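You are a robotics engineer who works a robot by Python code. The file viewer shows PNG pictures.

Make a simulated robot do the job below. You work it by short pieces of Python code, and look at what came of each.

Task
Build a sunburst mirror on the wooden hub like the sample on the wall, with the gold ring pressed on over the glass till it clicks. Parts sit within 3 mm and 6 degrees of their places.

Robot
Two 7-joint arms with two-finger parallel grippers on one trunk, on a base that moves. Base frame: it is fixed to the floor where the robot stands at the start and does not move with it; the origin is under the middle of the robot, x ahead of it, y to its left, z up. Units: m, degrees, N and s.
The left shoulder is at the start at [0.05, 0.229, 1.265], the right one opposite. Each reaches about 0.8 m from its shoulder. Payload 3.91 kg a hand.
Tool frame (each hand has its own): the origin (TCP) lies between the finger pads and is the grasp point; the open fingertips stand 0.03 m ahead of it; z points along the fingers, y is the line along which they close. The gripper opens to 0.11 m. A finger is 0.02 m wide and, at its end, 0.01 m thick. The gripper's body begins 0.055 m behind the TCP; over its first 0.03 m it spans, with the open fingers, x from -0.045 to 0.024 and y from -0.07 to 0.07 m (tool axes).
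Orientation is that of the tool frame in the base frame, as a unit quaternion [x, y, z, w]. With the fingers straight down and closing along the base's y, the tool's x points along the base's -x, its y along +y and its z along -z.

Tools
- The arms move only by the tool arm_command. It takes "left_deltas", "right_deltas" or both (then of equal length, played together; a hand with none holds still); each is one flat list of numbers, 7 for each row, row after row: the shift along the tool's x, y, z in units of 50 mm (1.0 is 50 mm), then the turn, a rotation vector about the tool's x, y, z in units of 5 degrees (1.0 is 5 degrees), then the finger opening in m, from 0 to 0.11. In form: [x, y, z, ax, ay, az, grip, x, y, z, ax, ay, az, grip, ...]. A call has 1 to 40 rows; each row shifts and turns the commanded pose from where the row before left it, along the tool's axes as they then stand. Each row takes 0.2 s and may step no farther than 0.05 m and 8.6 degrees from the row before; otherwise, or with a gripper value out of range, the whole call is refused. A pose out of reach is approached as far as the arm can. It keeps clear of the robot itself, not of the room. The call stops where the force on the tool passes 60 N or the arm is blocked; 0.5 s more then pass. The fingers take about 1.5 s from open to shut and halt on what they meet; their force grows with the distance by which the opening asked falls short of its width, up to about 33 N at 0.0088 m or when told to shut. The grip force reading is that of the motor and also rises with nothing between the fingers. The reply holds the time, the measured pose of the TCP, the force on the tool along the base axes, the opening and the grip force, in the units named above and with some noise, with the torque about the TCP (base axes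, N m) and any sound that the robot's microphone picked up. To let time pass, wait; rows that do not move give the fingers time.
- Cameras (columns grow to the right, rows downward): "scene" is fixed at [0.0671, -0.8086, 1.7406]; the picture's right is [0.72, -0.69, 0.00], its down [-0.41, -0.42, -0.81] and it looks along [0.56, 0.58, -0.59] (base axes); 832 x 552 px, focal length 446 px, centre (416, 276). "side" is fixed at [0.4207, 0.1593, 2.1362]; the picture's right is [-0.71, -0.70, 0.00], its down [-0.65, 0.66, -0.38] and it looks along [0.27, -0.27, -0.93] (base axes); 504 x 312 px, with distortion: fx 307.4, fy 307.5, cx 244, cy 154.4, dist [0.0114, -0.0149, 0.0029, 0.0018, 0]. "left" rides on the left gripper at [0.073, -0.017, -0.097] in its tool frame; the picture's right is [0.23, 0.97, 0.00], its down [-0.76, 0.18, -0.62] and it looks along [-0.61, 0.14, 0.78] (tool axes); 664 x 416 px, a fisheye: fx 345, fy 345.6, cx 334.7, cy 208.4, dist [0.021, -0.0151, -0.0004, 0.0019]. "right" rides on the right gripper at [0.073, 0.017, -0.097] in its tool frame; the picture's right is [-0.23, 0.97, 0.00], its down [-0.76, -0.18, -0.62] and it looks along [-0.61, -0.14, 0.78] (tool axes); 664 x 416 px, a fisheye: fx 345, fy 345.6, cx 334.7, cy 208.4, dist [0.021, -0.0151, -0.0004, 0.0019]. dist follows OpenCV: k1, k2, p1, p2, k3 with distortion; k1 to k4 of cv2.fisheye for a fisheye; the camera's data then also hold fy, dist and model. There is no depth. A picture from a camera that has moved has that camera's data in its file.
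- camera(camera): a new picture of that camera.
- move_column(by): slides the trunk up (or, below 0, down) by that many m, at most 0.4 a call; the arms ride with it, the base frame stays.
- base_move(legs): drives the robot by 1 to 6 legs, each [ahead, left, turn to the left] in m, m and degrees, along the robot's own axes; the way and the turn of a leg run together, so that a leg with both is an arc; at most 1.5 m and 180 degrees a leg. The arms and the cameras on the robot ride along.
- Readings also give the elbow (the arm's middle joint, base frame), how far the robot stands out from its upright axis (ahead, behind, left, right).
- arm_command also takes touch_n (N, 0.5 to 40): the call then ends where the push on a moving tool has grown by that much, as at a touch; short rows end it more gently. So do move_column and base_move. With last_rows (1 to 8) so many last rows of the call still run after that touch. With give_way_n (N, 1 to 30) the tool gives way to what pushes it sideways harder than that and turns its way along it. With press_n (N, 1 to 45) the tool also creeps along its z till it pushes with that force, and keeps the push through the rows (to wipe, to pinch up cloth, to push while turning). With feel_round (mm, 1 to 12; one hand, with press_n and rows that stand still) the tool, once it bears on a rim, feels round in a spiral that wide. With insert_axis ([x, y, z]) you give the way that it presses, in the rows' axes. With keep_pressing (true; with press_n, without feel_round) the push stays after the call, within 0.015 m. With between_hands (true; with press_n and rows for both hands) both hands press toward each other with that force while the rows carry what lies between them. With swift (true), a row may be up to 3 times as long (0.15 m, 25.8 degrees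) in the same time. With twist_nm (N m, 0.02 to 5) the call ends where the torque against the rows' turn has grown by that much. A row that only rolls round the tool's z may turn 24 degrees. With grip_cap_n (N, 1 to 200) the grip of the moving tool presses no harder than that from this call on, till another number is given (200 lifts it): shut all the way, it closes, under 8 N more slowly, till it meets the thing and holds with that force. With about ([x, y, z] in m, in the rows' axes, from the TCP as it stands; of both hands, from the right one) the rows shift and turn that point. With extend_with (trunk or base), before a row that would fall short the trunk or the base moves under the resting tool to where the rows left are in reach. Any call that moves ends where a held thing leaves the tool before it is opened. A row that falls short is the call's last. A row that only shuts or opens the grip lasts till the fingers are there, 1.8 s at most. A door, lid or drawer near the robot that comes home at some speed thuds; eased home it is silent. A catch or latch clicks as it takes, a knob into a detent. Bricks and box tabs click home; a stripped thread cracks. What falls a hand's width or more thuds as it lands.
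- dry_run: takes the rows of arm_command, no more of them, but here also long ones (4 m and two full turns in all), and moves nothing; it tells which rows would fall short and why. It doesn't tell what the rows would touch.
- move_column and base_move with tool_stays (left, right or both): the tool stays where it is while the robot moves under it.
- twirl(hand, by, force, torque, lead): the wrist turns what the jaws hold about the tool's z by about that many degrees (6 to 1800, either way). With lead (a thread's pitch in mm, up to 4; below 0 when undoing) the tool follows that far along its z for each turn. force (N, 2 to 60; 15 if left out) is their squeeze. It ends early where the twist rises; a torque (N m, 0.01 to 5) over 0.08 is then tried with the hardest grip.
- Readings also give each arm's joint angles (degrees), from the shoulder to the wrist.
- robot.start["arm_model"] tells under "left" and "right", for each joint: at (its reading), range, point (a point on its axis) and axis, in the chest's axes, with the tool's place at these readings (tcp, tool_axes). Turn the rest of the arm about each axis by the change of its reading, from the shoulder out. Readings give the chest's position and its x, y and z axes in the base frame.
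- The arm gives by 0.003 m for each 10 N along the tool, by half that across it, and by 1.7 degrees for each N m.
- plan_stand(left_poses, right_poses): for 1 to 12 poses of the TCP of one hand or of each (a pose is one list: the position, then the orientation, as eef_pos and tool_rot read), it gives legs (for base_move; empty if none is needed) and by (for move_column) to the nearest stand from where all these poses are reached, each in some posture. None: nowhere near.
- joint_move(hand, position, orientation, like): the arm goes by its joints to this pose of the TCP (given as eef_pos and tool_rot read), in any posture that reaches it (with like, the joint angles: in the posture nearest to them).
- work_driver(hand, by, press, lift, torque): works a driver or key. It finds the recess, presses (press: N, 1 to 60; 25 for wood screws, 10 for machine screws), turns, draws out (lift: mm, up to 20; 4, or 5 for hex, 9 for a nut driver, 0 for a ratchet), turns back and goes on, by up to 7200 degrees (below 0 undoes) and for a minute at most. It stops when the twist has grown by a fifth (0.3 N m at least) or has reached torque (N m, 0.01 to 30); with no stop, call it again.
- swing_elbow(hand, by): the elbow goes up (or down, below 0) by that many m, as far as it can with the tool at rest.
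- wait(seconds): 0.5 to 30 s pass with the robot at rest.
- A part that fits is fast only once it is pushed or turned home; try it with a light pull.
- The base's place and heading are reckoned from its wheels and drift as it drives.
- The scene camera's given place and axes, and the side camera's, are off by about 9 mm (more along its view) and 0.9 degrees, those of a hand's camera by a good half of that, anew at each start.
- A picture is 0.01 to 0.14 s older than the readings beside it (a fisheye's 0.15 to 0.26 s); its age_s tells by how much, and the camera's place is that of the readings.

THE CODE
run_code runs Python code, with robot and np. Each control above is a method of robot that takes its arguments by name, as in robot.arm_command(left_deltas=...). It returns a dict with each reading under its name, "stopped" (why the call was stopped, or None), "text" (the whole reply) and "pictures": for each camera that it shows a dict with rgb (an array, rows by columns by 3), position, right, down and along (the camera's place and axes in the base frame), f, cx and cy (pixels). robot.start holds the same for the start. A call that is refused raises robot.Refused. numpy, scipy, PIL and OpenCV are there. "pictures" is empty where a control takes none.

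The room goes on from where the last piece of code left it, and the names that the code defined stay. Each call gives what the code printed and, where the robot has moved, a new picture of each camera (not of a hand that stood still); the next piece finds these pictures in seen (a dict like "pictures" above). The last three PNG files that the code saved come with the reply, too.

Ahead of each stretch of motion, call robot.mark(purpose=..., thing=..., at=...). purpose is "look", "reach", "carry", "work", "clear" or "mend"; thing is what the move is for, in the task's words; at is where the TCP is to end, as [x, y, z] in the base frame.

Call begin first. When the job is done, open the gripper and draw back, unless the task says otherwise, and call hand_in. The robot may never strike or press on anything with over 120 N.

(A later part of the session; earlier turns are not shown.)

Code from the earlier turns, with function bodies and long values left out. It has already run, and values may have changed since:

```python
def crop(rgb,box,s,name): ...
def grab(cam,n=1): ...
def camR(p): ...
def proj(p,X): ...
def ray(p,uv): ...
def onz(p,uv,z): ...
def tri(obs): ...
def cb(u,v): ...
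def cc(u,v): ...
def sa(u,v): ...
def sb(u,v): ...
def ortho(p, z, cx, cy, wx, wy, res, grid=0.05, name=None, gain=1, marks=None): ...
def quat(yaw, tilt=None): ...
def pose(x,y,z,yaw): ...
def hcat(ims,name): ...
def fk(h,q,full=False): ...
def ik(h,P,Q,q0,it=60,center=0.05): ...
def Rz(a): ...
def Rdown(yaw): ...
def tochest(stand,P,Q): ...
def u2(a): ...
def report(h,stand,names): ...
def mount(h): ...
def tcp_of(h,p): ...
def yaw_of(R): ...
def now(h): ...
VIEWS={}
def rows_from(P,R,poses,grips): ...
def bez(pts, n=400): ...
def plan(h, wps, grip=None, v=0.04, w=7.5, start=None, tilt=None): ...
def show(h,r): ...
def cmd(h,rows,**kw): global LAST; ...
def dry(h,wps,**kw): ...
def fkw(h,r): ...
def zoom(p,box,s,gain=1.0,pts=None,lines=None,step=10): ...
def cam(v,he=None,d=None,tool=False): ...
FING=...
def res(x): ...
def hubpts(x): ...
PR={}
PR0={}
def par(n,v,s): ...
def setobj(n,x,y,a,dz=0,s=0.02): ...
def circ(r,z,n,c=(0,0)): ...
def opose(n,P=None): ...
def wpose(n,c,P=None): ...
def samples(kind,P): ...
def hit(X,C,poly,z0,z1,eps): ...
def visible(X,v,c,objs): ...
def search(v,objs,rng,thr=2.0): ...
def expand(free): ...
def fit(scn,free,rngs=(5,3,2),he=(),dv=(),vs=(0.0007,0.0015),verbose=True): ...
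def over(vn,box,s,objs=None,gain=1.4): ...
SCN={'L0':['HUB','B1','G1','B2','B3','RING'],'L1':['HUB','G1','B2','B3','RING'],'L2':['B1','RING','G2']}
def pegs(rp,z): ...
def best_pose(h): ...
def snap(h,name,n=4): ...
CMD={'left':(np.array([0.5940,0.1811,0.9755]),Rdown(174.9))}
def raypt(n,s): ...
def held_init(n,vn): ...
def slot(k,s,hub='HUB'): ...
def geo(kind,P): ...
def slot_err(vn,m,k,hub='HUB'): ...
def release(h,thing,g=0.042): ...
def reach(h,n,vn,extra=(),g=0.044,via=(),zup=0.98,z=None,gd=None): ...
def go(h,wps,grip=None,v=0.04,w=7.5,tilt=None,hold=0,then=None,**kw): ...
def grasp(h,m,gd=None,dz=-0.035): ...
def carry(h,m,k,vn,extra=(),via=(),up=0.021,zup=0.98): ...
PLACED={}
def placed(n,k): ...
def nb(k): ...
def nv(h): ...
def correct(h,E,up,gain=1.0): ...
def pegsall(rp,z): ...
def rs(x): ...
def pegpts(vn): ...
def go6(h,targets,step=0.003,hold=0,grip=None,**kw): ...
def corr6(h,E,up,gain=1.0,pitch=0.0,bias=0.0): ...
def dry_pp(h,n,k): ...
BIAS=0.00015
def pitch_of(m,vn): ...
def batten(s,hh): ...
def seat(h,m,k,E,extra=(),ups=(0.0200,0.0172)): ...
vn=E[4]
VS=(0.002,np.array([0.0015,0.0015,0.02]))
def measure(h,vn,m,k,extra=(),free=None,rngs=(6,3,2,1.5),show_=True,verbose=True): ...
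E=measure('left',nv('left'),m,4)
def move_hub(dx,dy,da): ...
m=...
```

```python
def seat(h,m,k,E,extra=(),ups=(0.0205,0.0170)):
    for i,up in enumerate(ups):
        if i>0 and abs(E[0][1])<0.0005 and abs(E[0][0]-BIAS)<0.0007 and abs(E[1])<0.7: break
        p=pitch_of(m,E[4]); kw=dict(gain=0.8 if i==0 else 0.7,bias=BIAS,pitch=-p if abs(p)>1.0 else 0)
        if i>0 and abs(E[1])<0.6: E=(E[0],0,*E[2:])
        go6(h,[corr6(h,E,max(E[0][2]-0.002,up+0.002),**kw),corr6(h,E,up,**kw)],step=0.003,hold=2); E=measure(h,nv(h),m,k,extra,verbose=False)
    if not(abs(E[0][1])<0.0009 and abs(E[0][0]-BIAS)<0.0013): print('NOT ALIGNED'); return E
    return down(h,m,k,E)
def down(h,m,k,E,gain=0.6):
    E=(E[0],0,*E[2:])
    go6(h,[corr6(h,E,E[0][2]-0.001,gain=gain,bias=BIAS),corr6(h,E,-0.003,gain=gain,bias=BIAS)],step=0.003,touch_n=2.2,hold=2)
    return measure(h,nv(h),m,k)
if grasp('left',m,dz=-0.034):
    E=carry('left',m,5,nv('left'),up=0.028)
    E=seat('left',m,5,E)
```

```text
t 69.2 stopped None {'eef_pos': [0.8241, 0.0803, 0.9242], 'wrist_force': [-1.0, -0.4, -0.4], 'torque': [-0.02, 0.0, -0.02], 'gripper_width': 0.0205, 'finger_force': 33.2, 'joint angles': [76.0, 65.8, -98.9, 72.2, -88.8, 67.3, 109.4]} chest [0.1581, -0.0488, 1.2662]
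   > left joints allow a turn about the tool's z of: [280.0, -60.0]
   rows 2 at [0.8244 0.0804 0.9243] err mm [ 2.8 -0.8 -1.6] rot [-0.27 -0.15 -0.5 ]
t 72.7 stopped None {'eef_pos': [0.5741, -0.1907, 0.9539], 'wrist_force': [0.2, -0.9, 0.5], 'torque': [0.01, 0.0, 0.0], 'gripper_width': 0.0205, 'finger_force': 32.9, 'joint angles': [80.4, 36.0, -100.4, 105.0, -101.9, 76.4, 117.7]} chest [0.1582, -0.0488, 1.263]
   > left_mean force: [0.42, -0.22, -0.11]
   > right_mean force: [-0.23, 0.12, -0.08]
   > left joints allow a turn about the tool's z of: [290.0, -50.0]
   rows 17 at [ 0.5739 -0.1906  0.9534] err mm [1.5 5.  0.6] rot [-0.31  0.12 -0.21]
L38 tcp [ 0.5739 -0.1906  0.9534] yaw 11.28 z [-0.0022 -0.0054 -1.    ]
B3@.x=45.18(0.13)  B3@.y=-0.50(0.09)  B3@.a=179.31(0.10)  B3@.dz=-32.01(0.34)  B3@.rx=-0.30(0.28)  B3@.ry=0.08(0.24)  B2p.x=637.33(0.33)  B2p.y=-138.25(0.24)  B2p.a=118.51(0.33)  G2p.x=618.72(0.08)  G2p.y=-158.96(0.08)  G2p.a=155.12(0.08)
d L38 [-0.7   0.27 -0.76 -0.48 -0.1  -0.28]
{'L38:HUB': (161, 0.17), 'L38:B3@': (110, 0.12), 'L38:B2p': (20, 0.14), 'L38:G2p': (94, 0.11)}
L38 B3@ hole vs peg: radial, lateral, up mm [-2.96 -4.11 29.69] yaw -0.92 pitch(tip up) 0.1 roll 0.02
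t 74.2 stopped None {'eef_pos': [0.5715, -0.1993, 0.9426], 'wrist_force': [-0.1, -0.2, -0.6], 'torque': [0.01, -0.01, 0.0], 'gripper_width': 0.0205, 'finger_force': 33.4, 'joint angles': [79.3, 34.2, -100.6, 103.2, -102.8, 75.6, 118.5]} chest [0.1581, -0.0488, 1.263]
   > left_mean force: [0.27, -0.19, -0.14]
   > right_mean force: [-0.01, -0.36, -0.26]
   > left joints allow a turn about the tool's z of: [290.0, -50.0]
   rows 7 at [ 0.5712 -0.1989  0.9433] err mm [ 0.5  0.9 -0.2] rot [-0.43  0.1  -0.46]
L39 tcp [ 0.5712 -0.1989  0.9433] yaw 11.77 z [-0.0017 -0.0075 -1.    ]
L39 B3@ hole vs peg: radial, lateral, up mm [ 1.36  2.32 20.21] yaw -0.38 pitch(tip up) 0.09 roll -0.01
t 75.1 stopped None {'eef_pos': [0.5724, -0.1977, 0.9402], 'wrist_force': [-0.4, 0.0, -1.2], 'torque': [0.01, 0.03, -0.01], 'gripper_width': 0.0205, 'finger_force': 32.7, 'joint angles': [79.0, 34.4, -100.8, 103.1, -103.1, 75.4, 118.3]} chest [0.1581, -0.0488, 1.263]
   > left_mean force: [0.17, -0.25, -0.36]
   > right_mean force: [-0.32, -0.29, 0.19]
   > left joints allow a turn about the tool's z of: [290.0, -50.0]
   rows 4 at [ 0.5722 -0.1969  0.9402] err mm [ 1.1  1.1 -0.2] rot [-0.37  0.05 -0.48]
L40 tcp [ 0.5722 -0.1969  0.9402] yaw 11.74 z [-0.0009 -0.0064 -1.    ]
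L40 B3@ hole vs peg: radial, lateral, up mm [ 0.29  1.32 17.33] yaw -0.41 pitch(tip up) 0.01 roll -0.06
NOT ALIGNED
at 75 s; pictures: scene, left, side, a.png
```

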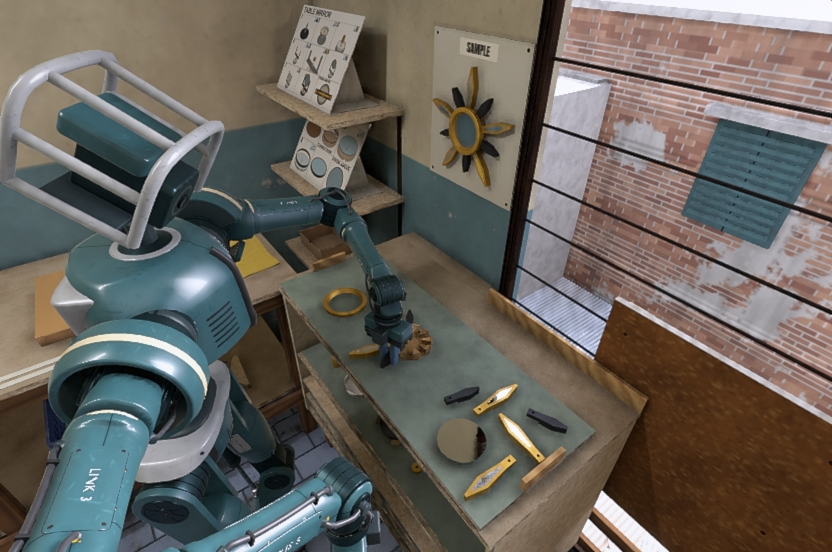

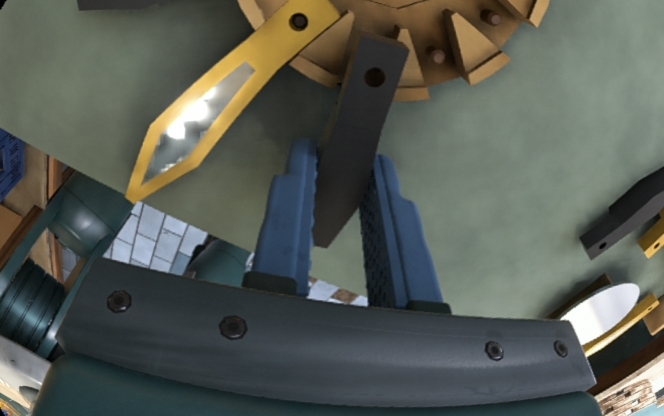

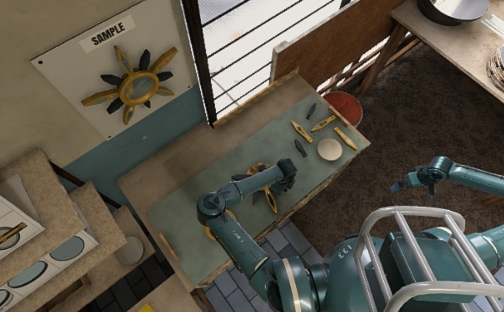

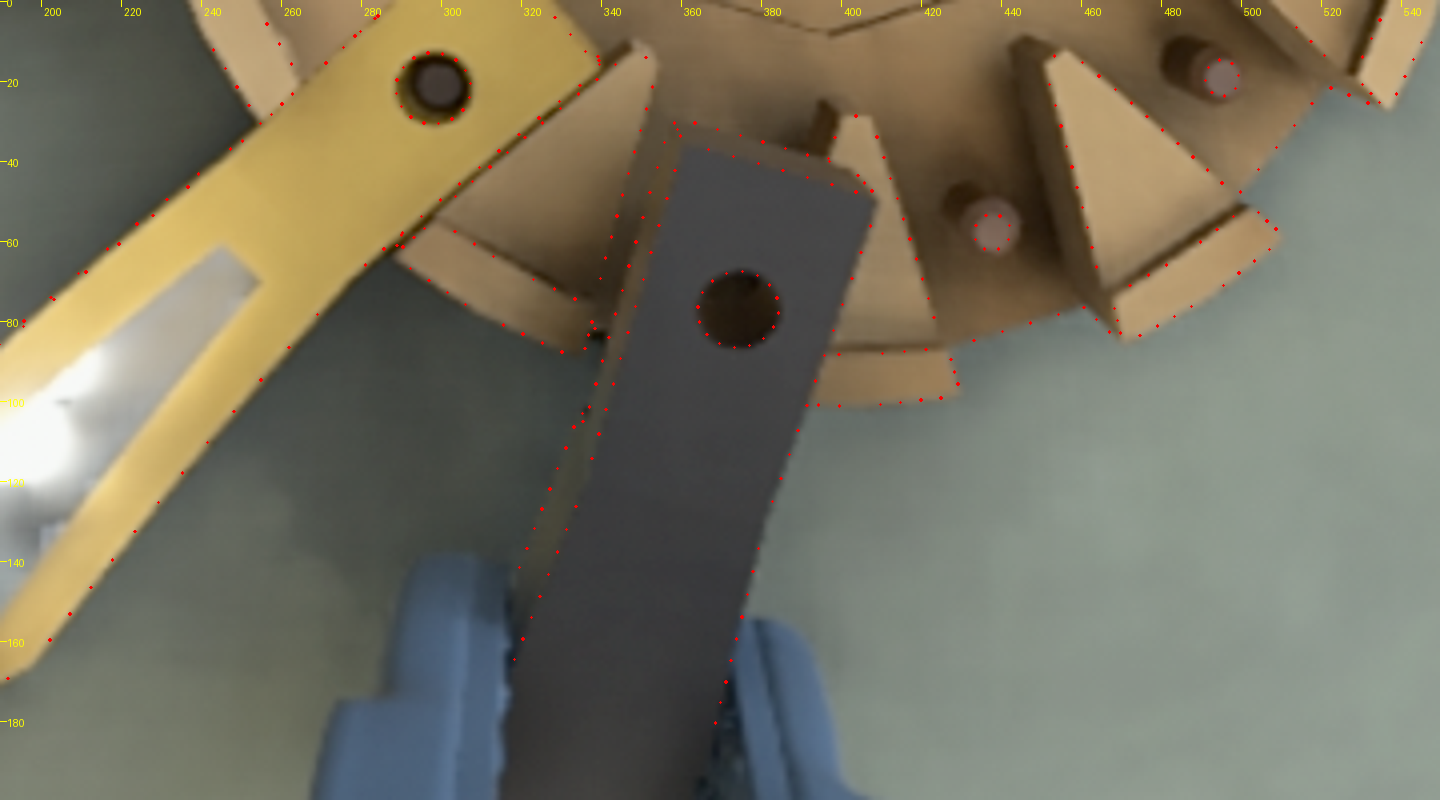

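```python
def nudge(h,m,k,E,up,gain=0.8):
    E=(E[0],0,*E[2:]); go6(h,[corr6(h,E,up,gain=gain,bias=BIAS)],hold=2); return measure(h,nv(h),m,k,verbose=False)
E=nudge('left',m,5,E,0.016)
if abs(E[0][1])<0.0006 and abs(E[0][0]-BIAS)<0.001: E=down('left',m,5,E)
```

```text
t 75.8 stopped None {'eef_pos': [0.573, -0.1969, 0.9387], 'wrist_force': [0.8, 0.3, -0.7], 'torque': [0.01, 0.02, 0.02], 'gripper_width': 0.0205, 'finger_force': 33.1, 'joint angles': [78.9, 34.5, -100.8, 103.1, -103.2, 75.3, 118.2]} chest [0.1581, -0.0488, 1.263]
   > left_mean force: [-0.11, -0.2, -0.08]
   > right_mean force: [0.08, 0.34, -0.1]
   > left joints allow a turn about the tool's z of: [290.0, -50.0]
   rows 3 at [ 0.5729 -0.1968  0.9394] err mm [1.8 0.2 0.4] rot [-0.4   0.07 -0.5 ]
L41 tcp [ 0.5729 -0.1968  0.9394] yaw 11.73 z [-0.0013 -0.007  -1.    ]
L41 B3@ hole vs peg: radial, lateral, up mm [-0.38  0.65 16.27] yaw -0.39 pitch(tip up) -0.01 roll -0.15
at 76 s; pictures: scene, side, a.png
```

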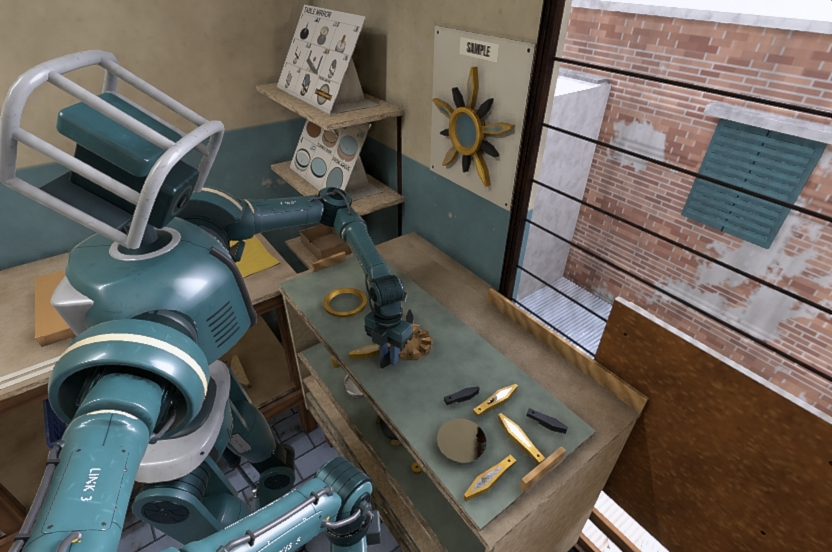

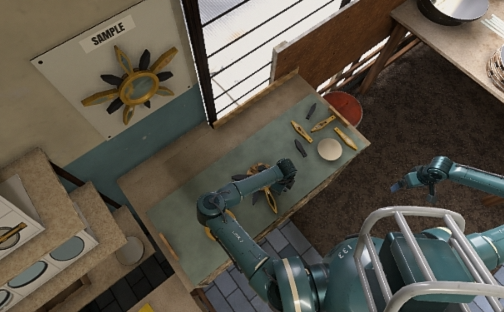

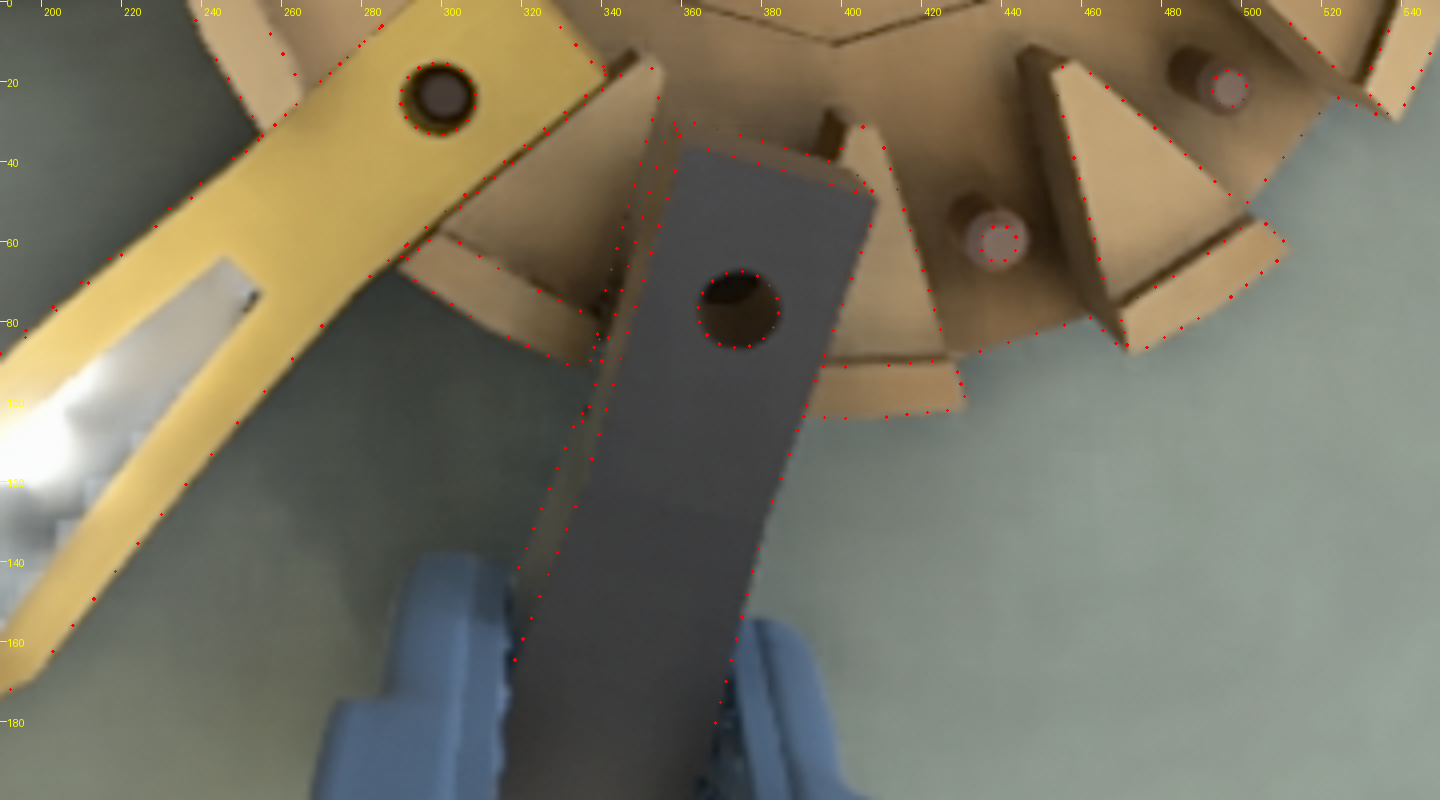

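```python
E=down('left',m,5,E,gain=0.5)
```

```text
t 77.5 stopped stopped in row 6 (left hand): the force on the tool changed by as much as was asked; the commanded pose now lies on the row's line, as far along as the tool got {'eef_pos': [0.5717, -0.1976, 0.9321], 'wrist_force': [-0.5, 0.1, -0.8], 'torque': [-0.01, -0.02, 0.01], 'gripper_width': 0.0205, 'finger_force': 32.8, 'joint angles': [78.0, 34.2, -101.1, 102.6, -104.0, 74.7, 118.3]} chest [0.1581, -0.0488, 1.2629]
   > left joints allow a turn about the tool's z of: [290.0, -50.0]
   > stopped in row 6 (left hand): the force on the tool changed by as much as was asked; the commanded pose now lies on the row's line, as far along as the tool got
   rows 10 at [ 0.5717 -0.1966  0.932 ] err mm [ 1.   0.2 12.2] rot [-0.39  0.1  -0.49]
L42 tcp [ 0.5717 -0.1966  0.932 ] yaw 11.73 z [-0.0018 -0.0067 -1.    ]
B3@.x=45.30(0.14)  B3@.y=-0.38(0.10)  B3@.a=179.34(0.10)  B3@.dz=-31.70(0.36)  B3@.rx=-0.47(0.31)  B3@.ry=0.23(0.25)  B2p.x=637.34(0.30)  B2p.y=-138.33(0.23)  B2p.a=118.34(0.31)  G2p.x=618.77(0.07)  G2p.y=-158.92(0.06)  G2p.a=155.09(0.07)
d L42 [-1.02  0.8  -0.92  0.29  0.94 -0.58]
{'L42:HUB': (173, 0.17), 'L42:B3@': (106, 0.14), 'L42:B2p': (20, 0.07), 'L42:G2p': (96, 0.15)}
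L42 B3@ hole vs peg: radial, lateral, up mm [0.51 0.31 8.39] yaw -0.45 pitch(tip up) -0.01 roll -0.13
at 77 s; pictures: scene, left, side, a.png
```

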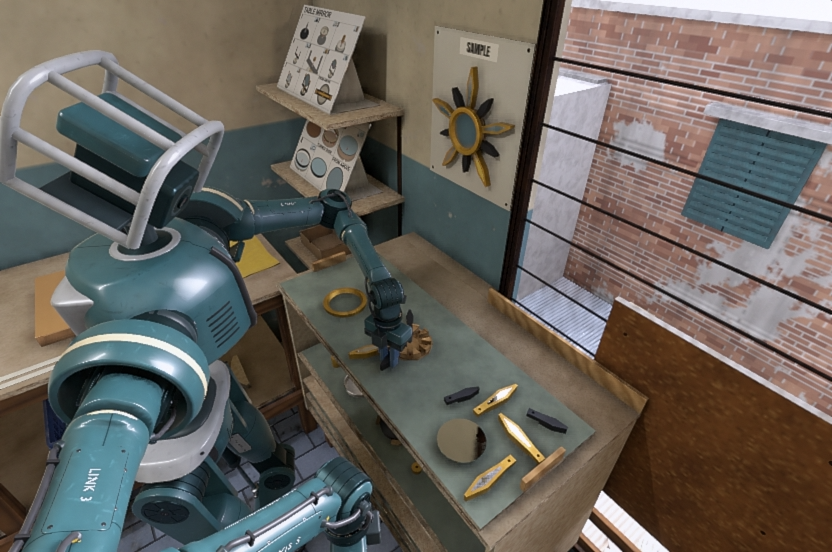

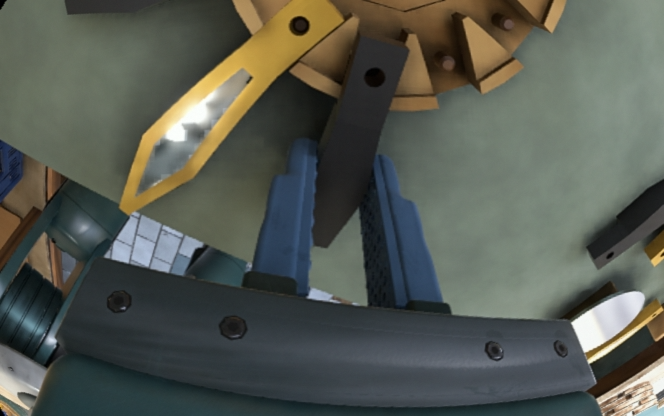

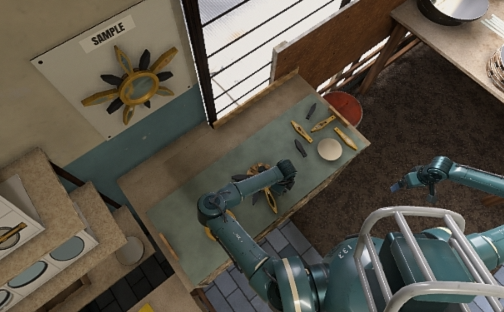

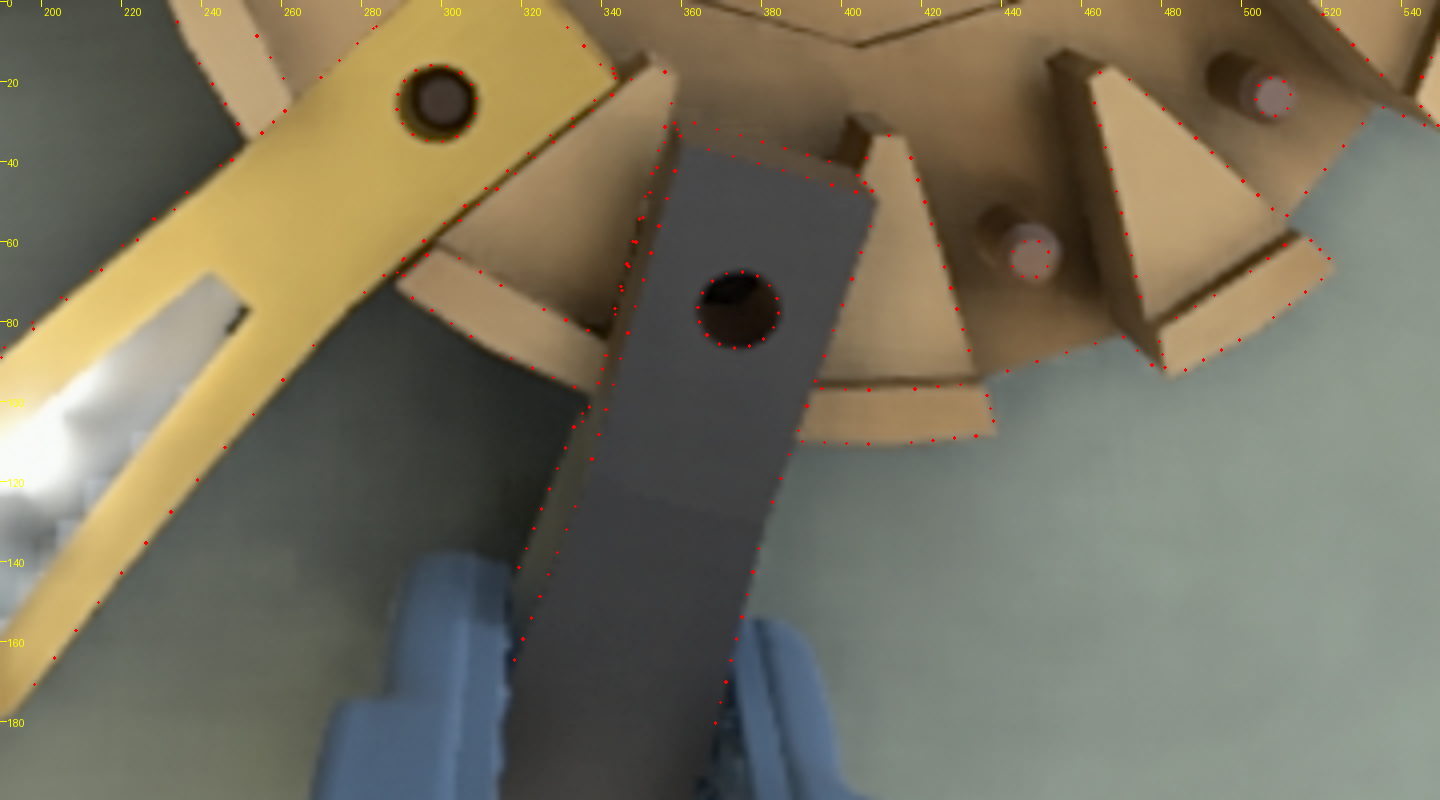

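```python
BIAS=0.0
def down(h,m,k,E,gain=0.6,first=0.001):
    E=(E[0],0,*E[2:])
    go6(h,[corr6(h,E,E[0][2]-first,gain=gain,bias=BIAS),corr6(h,E,-0.003,gain=gain,bias=BIAS)],step=0.003 if E[0][2]>0.01 else 0.002,touch_n=2.2,hold=2)
    return measure(h,nv(h),m,k)
E=down('left',m,5,E,gain=0.9,first=0.0002)
```

```text
t 79.3 stopped stopped in row 7 (left hand): the force on the tool changed by as much as was asked; the commanded pose now lies on the row's line, as far along as the tool got {'eef_pos': [0.5716, -0.1972, 0.9243], 'wrist_force': [0.5, 0.2, 0.4], 'torque': [0.01, 0.0, 0.02], 'gripper_width': 0.0205, 'finger_force': 33.2, 'joint angles': [77.1, 34.0, -101.5, 102.0, -104.9, 73.9, 118.2]} chest [0.1581, -0.0488, 1.2628]
   > left joints allow a turn about the tool's z of: [290.0, -50.0]
   > stopped in row 7 (left hand): the force on the tool changed by as much as was asked; the commanded pose now lies on the row's line, as far along as the tool got
   rows 9 at [ 0.5714 -0.196   0.9239] err mm [0.2 0.4 3.3] rot [-0.37  0.1  -0.53]
L43 tcp [ 0.5714 -0.196   0.9239] yaw 11.69 z [-0.0018 -0.0064 -1.    ]
B3@.x=45.47(0.17)  B3@.y=-0.33(0.12)  B3@.a=179.33(0.13)  B3@.dz=-31.27(0.43)  B3@.rx=-0.44(0.32)  B3@.ry=0.43(0.29)  B2p.x=637.36(0.31)  B2p.y=-138.43(0.24)  B2p.a=118.50(0.32)  G2p.x=618.80(0.07)  G2p.y=-159.09(0.05)  G2p.a=155.21(0.07)
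d L43 [-0.59  0.59 -0.9   0.32  0.48  2.33]
{'L43:HUB': (191, 0.15), 'L43:B3@': (94, 0.24), 'L43:B2p': (21, 0.12), 'L43:G2p': (105, 0.14)}
L43 B3@ hole vs peg: radial, lateral, up mm [ 0.17 -0.17  0.79] yaw -0.33 pitch(tip up) -0.24 roll -0.12
at 79 s; pictures: scene, left, side, a.png
```

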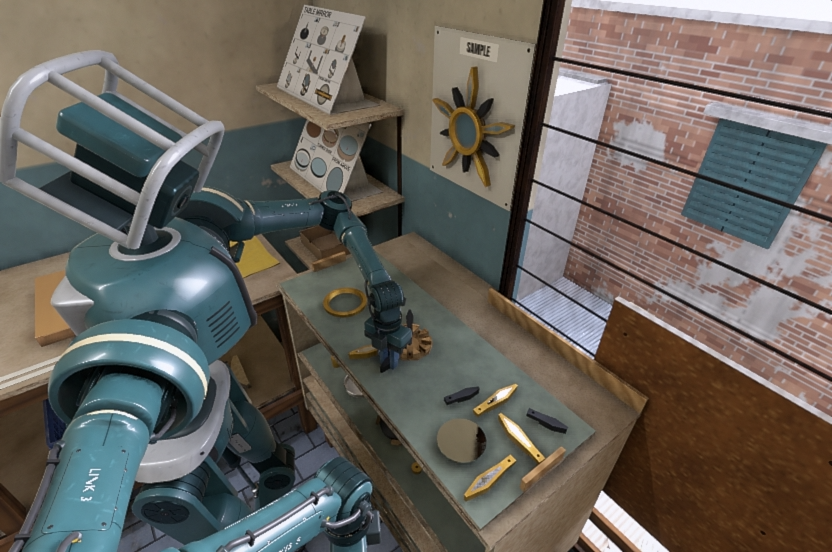

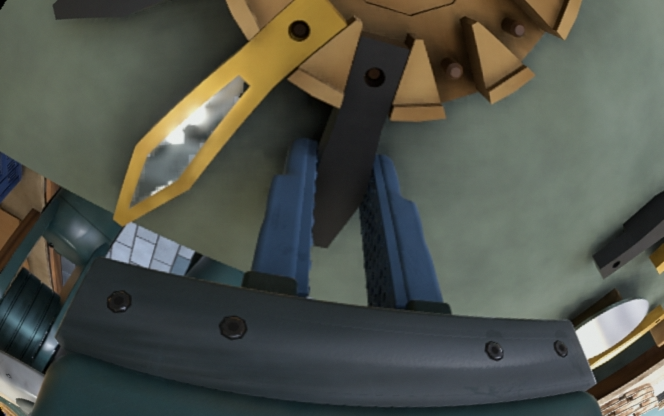

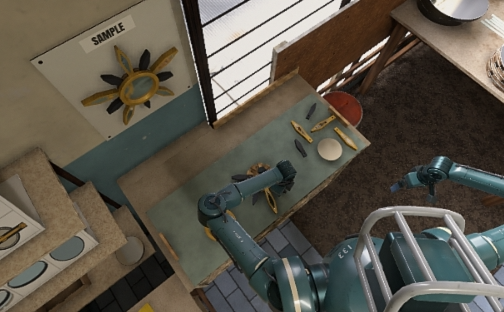

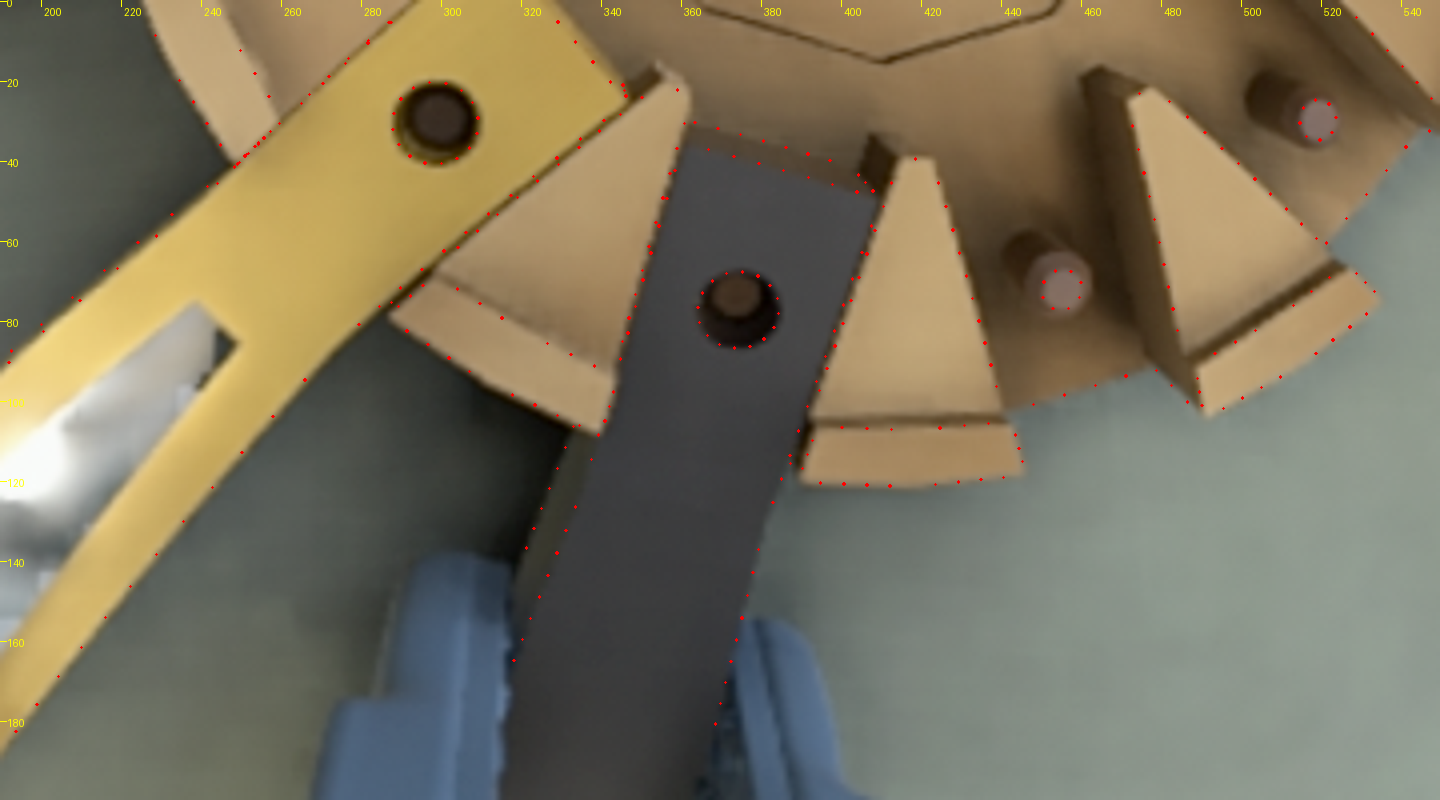

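```python
placed('B3',5)
release('left','black ray')
P=CMD['left'][0]
go('left',[(P[0],P[1],0.985,None),(P[0]+0.02,P[1]+0.045,1.01,None)])
robot.mark(purpose='reach',thing='black ray',at=[0.53,-0.457,1.0])
LAST=robot.base_move(legs=[[0.019,-0.111,45.3]]); print(LAST['text'])
snap('left','L44'); snap('right','R0')
```

```text
t 80.2 stopped None {'eef_pos': [0.5715, -0.1971, 0.9243], 'wrist_force': [0.0, -0.7, -0.5], 'torque': [0.01, -0.01, 0.02], 'gripper_width': 0.0425, 'finger_force': 0.1, 'joint angles': [77.1, 34.0, -101.5, 102.0, -104.9, 73.9, 118.2]} chest [0.1581, -0.0488, 1.2629]
   > left_mean force: [-0.25, 0.02, -0.19]
   > right_mean force: [0.32, 0.02, 0.15]
   > left joints allow a turn about the tool's z of: [290.0, -50.0]
t 81.5 stopped None {'eef_pos': [0.593, -0.1512, 1.011], 'wrist_force': [0.5, -0.9, -0.3], 'torque': [-0.02, 0.03, -0.04], 'gripper_width': 0.0425, 'finger_force': 0.0, 'joint angles': [85.1, 45.6, -96.0, 112.3, -96.9, 82.1, 114.4]} chest [0.1581, -0.0487, 1.2629]
   > left joints allow a turn about the tool's z of: [280.0, -60.0]
   rows 5 at [ 0.5931 -0.1507  1.0105] err mm [2.  0.7 0.5] rot [-0.49  0.05 -0.49]
time_s: 84.0
left_eef_pos: [0.5318, 0.0769, 1.0093]
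left_tool_rot: [0.882, 0.472, 0.0, 0.004]
left_wrist_force: [0.2, -0.2, 0.2]
left_torque: [-0.01, -0.05, -0.01]
left_gripper_width: 0.0425
left_finger_force: 0.0
left_joint angles: [85.0, 45.5, -96.0, 112.2, -96.9, 82.1, 114.5]
left_elbow: [0.358, 0.3201, 1.2409]
right_eef_pos: [0.5255, -0.4579, 0.9998]
right_tool_rot: [-0.082, 0.997, 0.0, 0.0]
right_wrist_force: [0.3, 0.5, 0.1]
right_torque: [0.02, 0.03, 0.0]
right_gripper_width: 0.1099
right_finger_force: 0.1
right_joint angles: [-31.5, 106.4, 8.2, 126.9, 86.9, -62.4, 43.3]
right_elbow: [0.3461, -0.6569, 1.3314]
trunk travel left (down, up): [-0.483, 0.02]
robot x, y, heading: [0.1518, -0.1573, 9.4]
stands out: [0.471, 0.295, 0.497, 0.597]
chest position: [0.151, -0.1564, 1.2641]
chest axes: [[0.9867, 0.1627, 0.0], [-0.1627, 0.9867, 0.0001], [0.0, -0.0001, 1.0]]
L44 tcp [0.5315 0.0768 1.0105] yaw 56.45 z [ 0.0037 -0.0068 -1.    ]
R0 tcp [ 0.5255 -0.4578  1.0002] yaw -170.56 z [-0.0003 -0.0009 -1.    ]
at 84 s; pictures: scene, right, left, side
```

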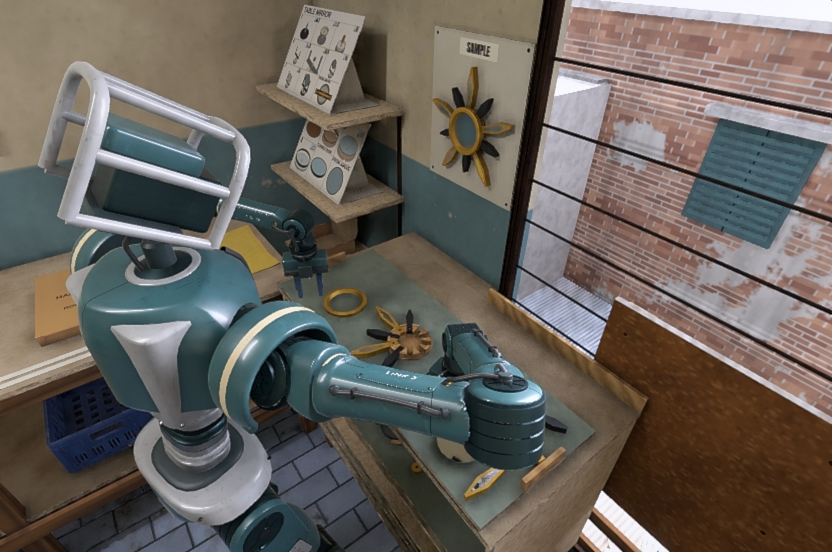

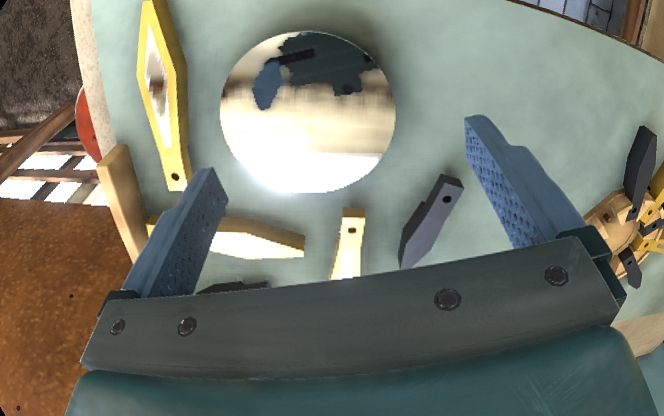

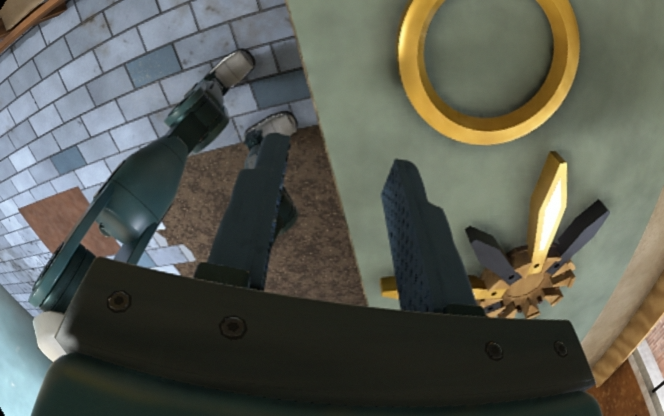

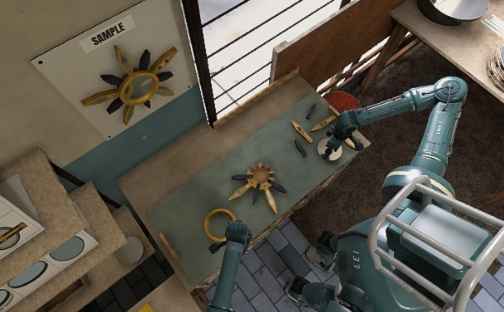

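```python
snap('left','L44'); snap('right','R0')
SCN['L44']=['HUB','RING',*PLACED.values()]
fit({'L44':SCN['L44']},[],rngs=(14,10,6,3,2),dv=['L44'],vs=(0.01,np.array([0.002,0.002,0.03])))
d=VIEWS['L44']['d']; P=VIEWS['L44']['P']
over('L44',(380,0,664,330),3).save('a.png')
hcat([zoom(VIEWS['R0'],(185,155,245,225),10,1.2),zoom(VIEWS['R0'],(450,105,510,175),10,1.2)],'b.png')
ortho(cam(VIEWS['R0']),0.9085,0.6,-0.47,0.36,0.4,0.0004,grid=0.02,name='c.png')
```

```text
L44 tcp [0.5315 0.0768 1.0105] yaw 56.45 z [ 0.0037 -0.0068 -1.    ]
R0 tcp [ 0.5255 -0.4578  1.0002] yaw -170.56 z [-0.0003 -0.0009 -1.    ]

d L44 [ 0.23  3.76 -1.03 -1.14  3.42  2.59]
{'L44:HUB': (338, 0.32), 'L44:RING': (138, 0.26), 'L44:B1p': (123, 0.31), 'L44:G1p': (99, 0.96), 'L44:B2p': (126, 0.24), 'L44:G2p': (54, 0.3), 'L44:B3p': (18, 0.49)}
at 84 s; pictures: a.png, b.png, c.png
```

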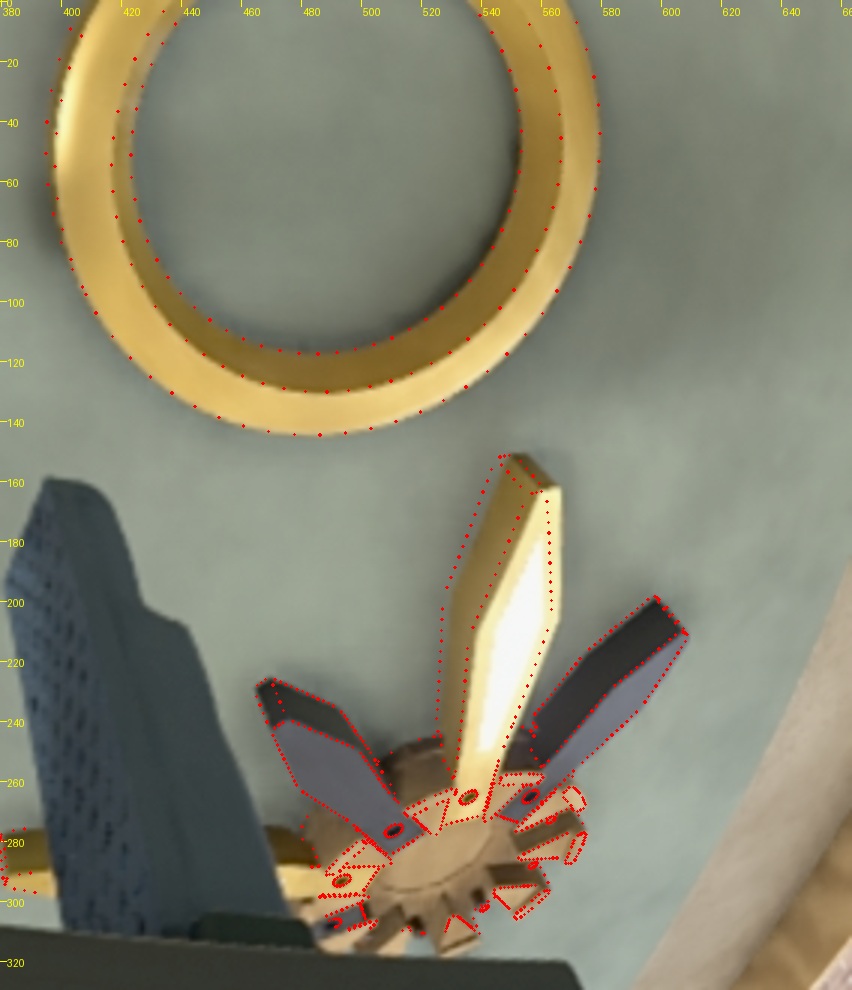

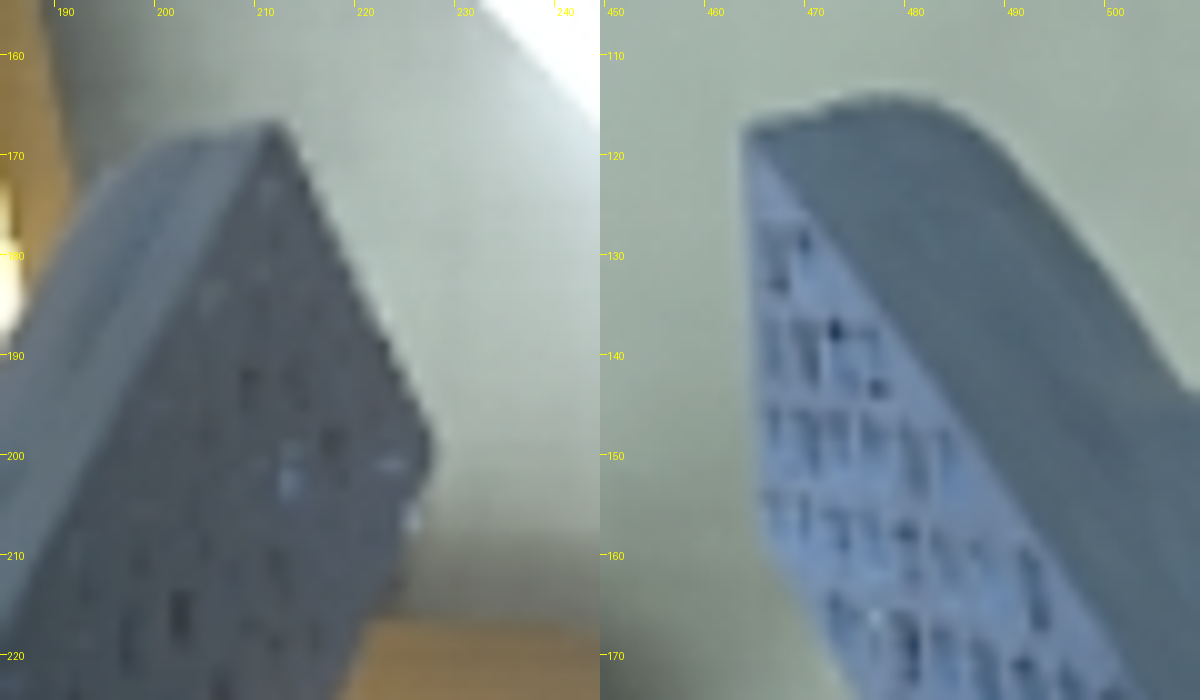

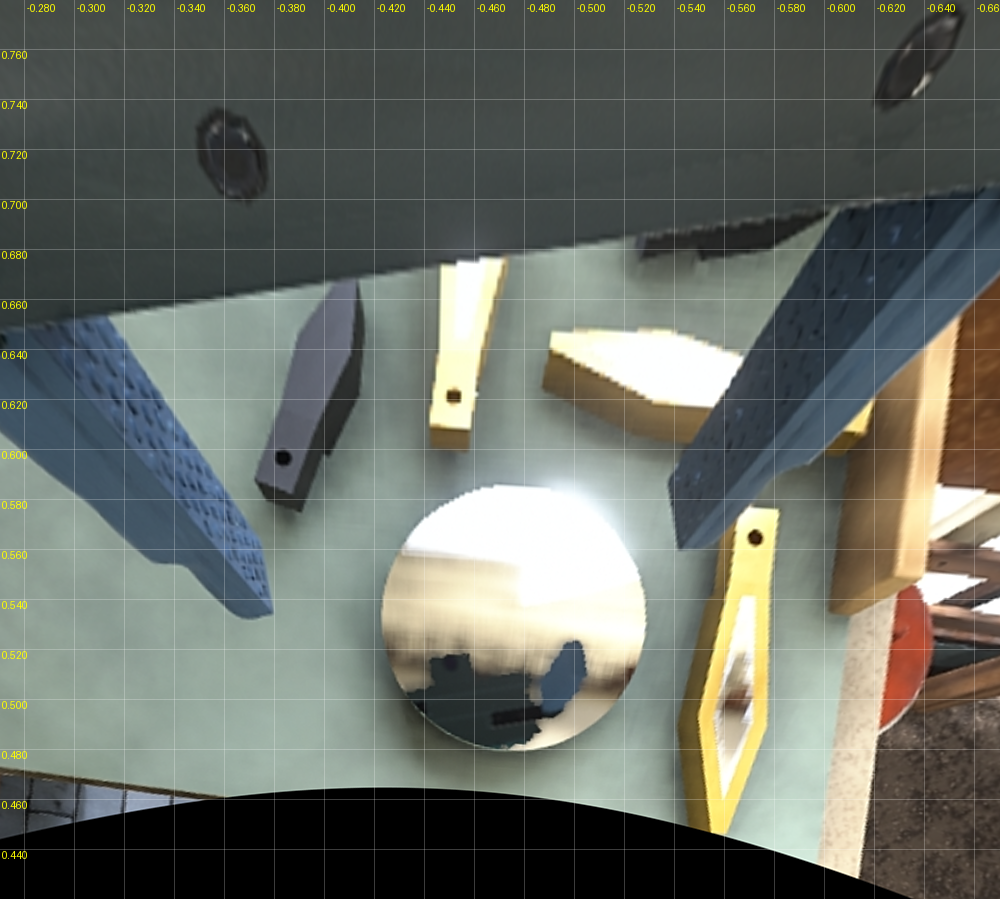

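```python
Rr=Rz(-np.degrees(d[5]))[:2,:2]
for n in ['HUB','RING',*PLACED.values()]:
    for D in (PR,PR0):
        q=Rr@(np.array([D[n+'.x'],D[n+'.y']])-P[:2]-d[:2])+P[:2]; D[n+'.x'],D[n+'.y']=q; D[n+'.a']-=d[5]
VIEWS['L44']['d']=np.zeros(6)
fit({'L44':SCN['L44']},[*PLACED.values()],rngs=(5,3,2),dv=['L44'],vs=(0.002,0.003))
FING['right']=[((.01,-.05495,.03),(212.3,166.3)),((-.01,-.05495,.03),(228.6,199.7)),((.01,.05495,.03),(463.7,117.3)),((-.01,.05495,.03),(465.8,159))]
setobj('B4',0.5965,-0.3835,-21); setobj('G3',0.621,-0.452,-6); setobj('G4',0.619,-0.609,80); setobj('G5',0.5645,-0.5725,173); setobj('B5',0.702,-0.538,-75)
par('M.r',0.052,0.002); par('M.t',0.003,0.001); setobj('MIR',0.532,-0.476,0,dz=0.015)
SCN['R0']=['B4','G3','G4','G5','MIR','HUB','B3p','B1p']
fit({'R0':SCN['R0']},['B4','G3','G4','G5','MIR.x','MIR.y','MIR.dz'],rngs=(8,5,3,2),he=['right'],dv=['R0'],vs=(0.001,0.002))
over('R0',(100,0,664,310),2.8).save('a.png')
CMD['right']=(VIEWS['R0']['P'].copy(),Rdown(yaw_of(VIEWS['R0']['R'])))
CMD['left']=(VIEWS['L44']['P'].copy(),VIEWS['L44']['R'].copy())
for n,k in (('B4',9),('G3',8),('B5',7),('G4',0),('G5',6)): print(n,k,dry_pp('right',n,k))
```

```text
B1p.x=689.46(0.24)  B1p.y=-149.26(0.26)  B1p.a=46.07(0.35)  G1p.x=664.10(0.20)  G1p.y=-137.07(0.19)  G1p.a=81.45(0.14)  B2p.x=636.49(0.19)  B2p.y=-142.69(0.23)  B2p.a=118.01(0.20)  G2p.x=618.18(0.25)  G2p.y=-163.30(0.31)  G2p.a=155.10(0.32)  B3p.x=614.24(0.28)  B3p.y=-190.90(0.45)  B3p.a=191.13(1.12)
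d L44 [-0.26 -0.04 -1.13 -1.19  1.02  0.67]
{'L44:HUB': (341, 0.26), 'L44:RING': (138, 0.16), 'L44:B1p': (119, 0.14), 'L44:G1p': (126, 0.17), 'L44:B2p': (128, 0.2), 'L44:G2p': (54, 0.24), 'L44:B3p': (18, 0.36)}
B4.x=594.02(0.33)  B4.y=-385.80(0.41)  B4.a=-19.88(0.17)  G3.x=618.99(0.45)  G3.y=-453.21(0.46)  G3.a=-7.62(0.30)  G4.x=616.96(0.71)  G4.y=-609.23(0.59)  G4.a=77.86(0.28)  G5.x=564.49(0.55)  G5.y=-574.84(0.59)  G5.a=173.04(0.15)  MIR.x=530.30(0.42)  MIR.y=-477.29(0.52)  MIR.dz=17.85(0.39)
HE right [-0.27  0.53 -0.88 13.25  6.44 -2.36] [0.45 0.48 0.54 2.31 2.57 2.09]
d R0 [-0.62 -0.03 -1.03 -0.3   0.45 -1.02]
{'R0:B4': (129, 0.14), 'R0:G3': (92, 0.32), 'R0:G4': (67, 0.24), 'R0:G5': (119, 0.09), 'R0:MIR': (85, 0.26), 'R0:HUB': (265, 0.29), 'R0:B3p': (125, 0.13), 'R0:B1p': (69, 0.15)}
8 right hand would fall short: row 6, 7, 8 (row 6: joint 1, 2 at its end (1 is at the shoulder); short by 0.068 m and 2.0 degrees; another posture of the arm reaches the last pose; with extend_with the robot looks for a place from which the rows are in reach)
B4 9 False
9 right hand would fall short: row 7, 8, 9 (row 7: joint 1, 2 at its end (1 is at the shoulder); short by 0.038 m and 10.0 degrees; another posture of the arm reaches the last pose; with extend_with the robot looks for a place from which the rows are in reach)
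G3 8 False
13 right hand would fall short: row 7, 12, 13 (row 7: joint 1 at its end (1 is at the shoulder); short by 0.017 m and 3.0 degrees; another posture of the arm reaches the last pose; with extend_with the robot looks for a place from which the rows are in reach)
B5 7 False
13 right hand would fall short: row 10, 11, 12, 13 (row 10: joint 1, 2 at its end (1 is at the shoulder); short by 0.046 m and 7.0 degrees; another posture of the arm reaches the last pose; with extend_with the robot looks for a place from which the rows are in reach)
G4 0 False
19 right hand would fall short: row 18, 19 (row 18: joint 1, 2 at its end (1 is at the shoulder); short by 0.032 m and 4.0 degrees; another posture of the arm reaches the last pose; with extend_with the robot looks for a place from which the rows are in reach)
G5 6 False
at 84 s; pictures: scene, side, a.png
```

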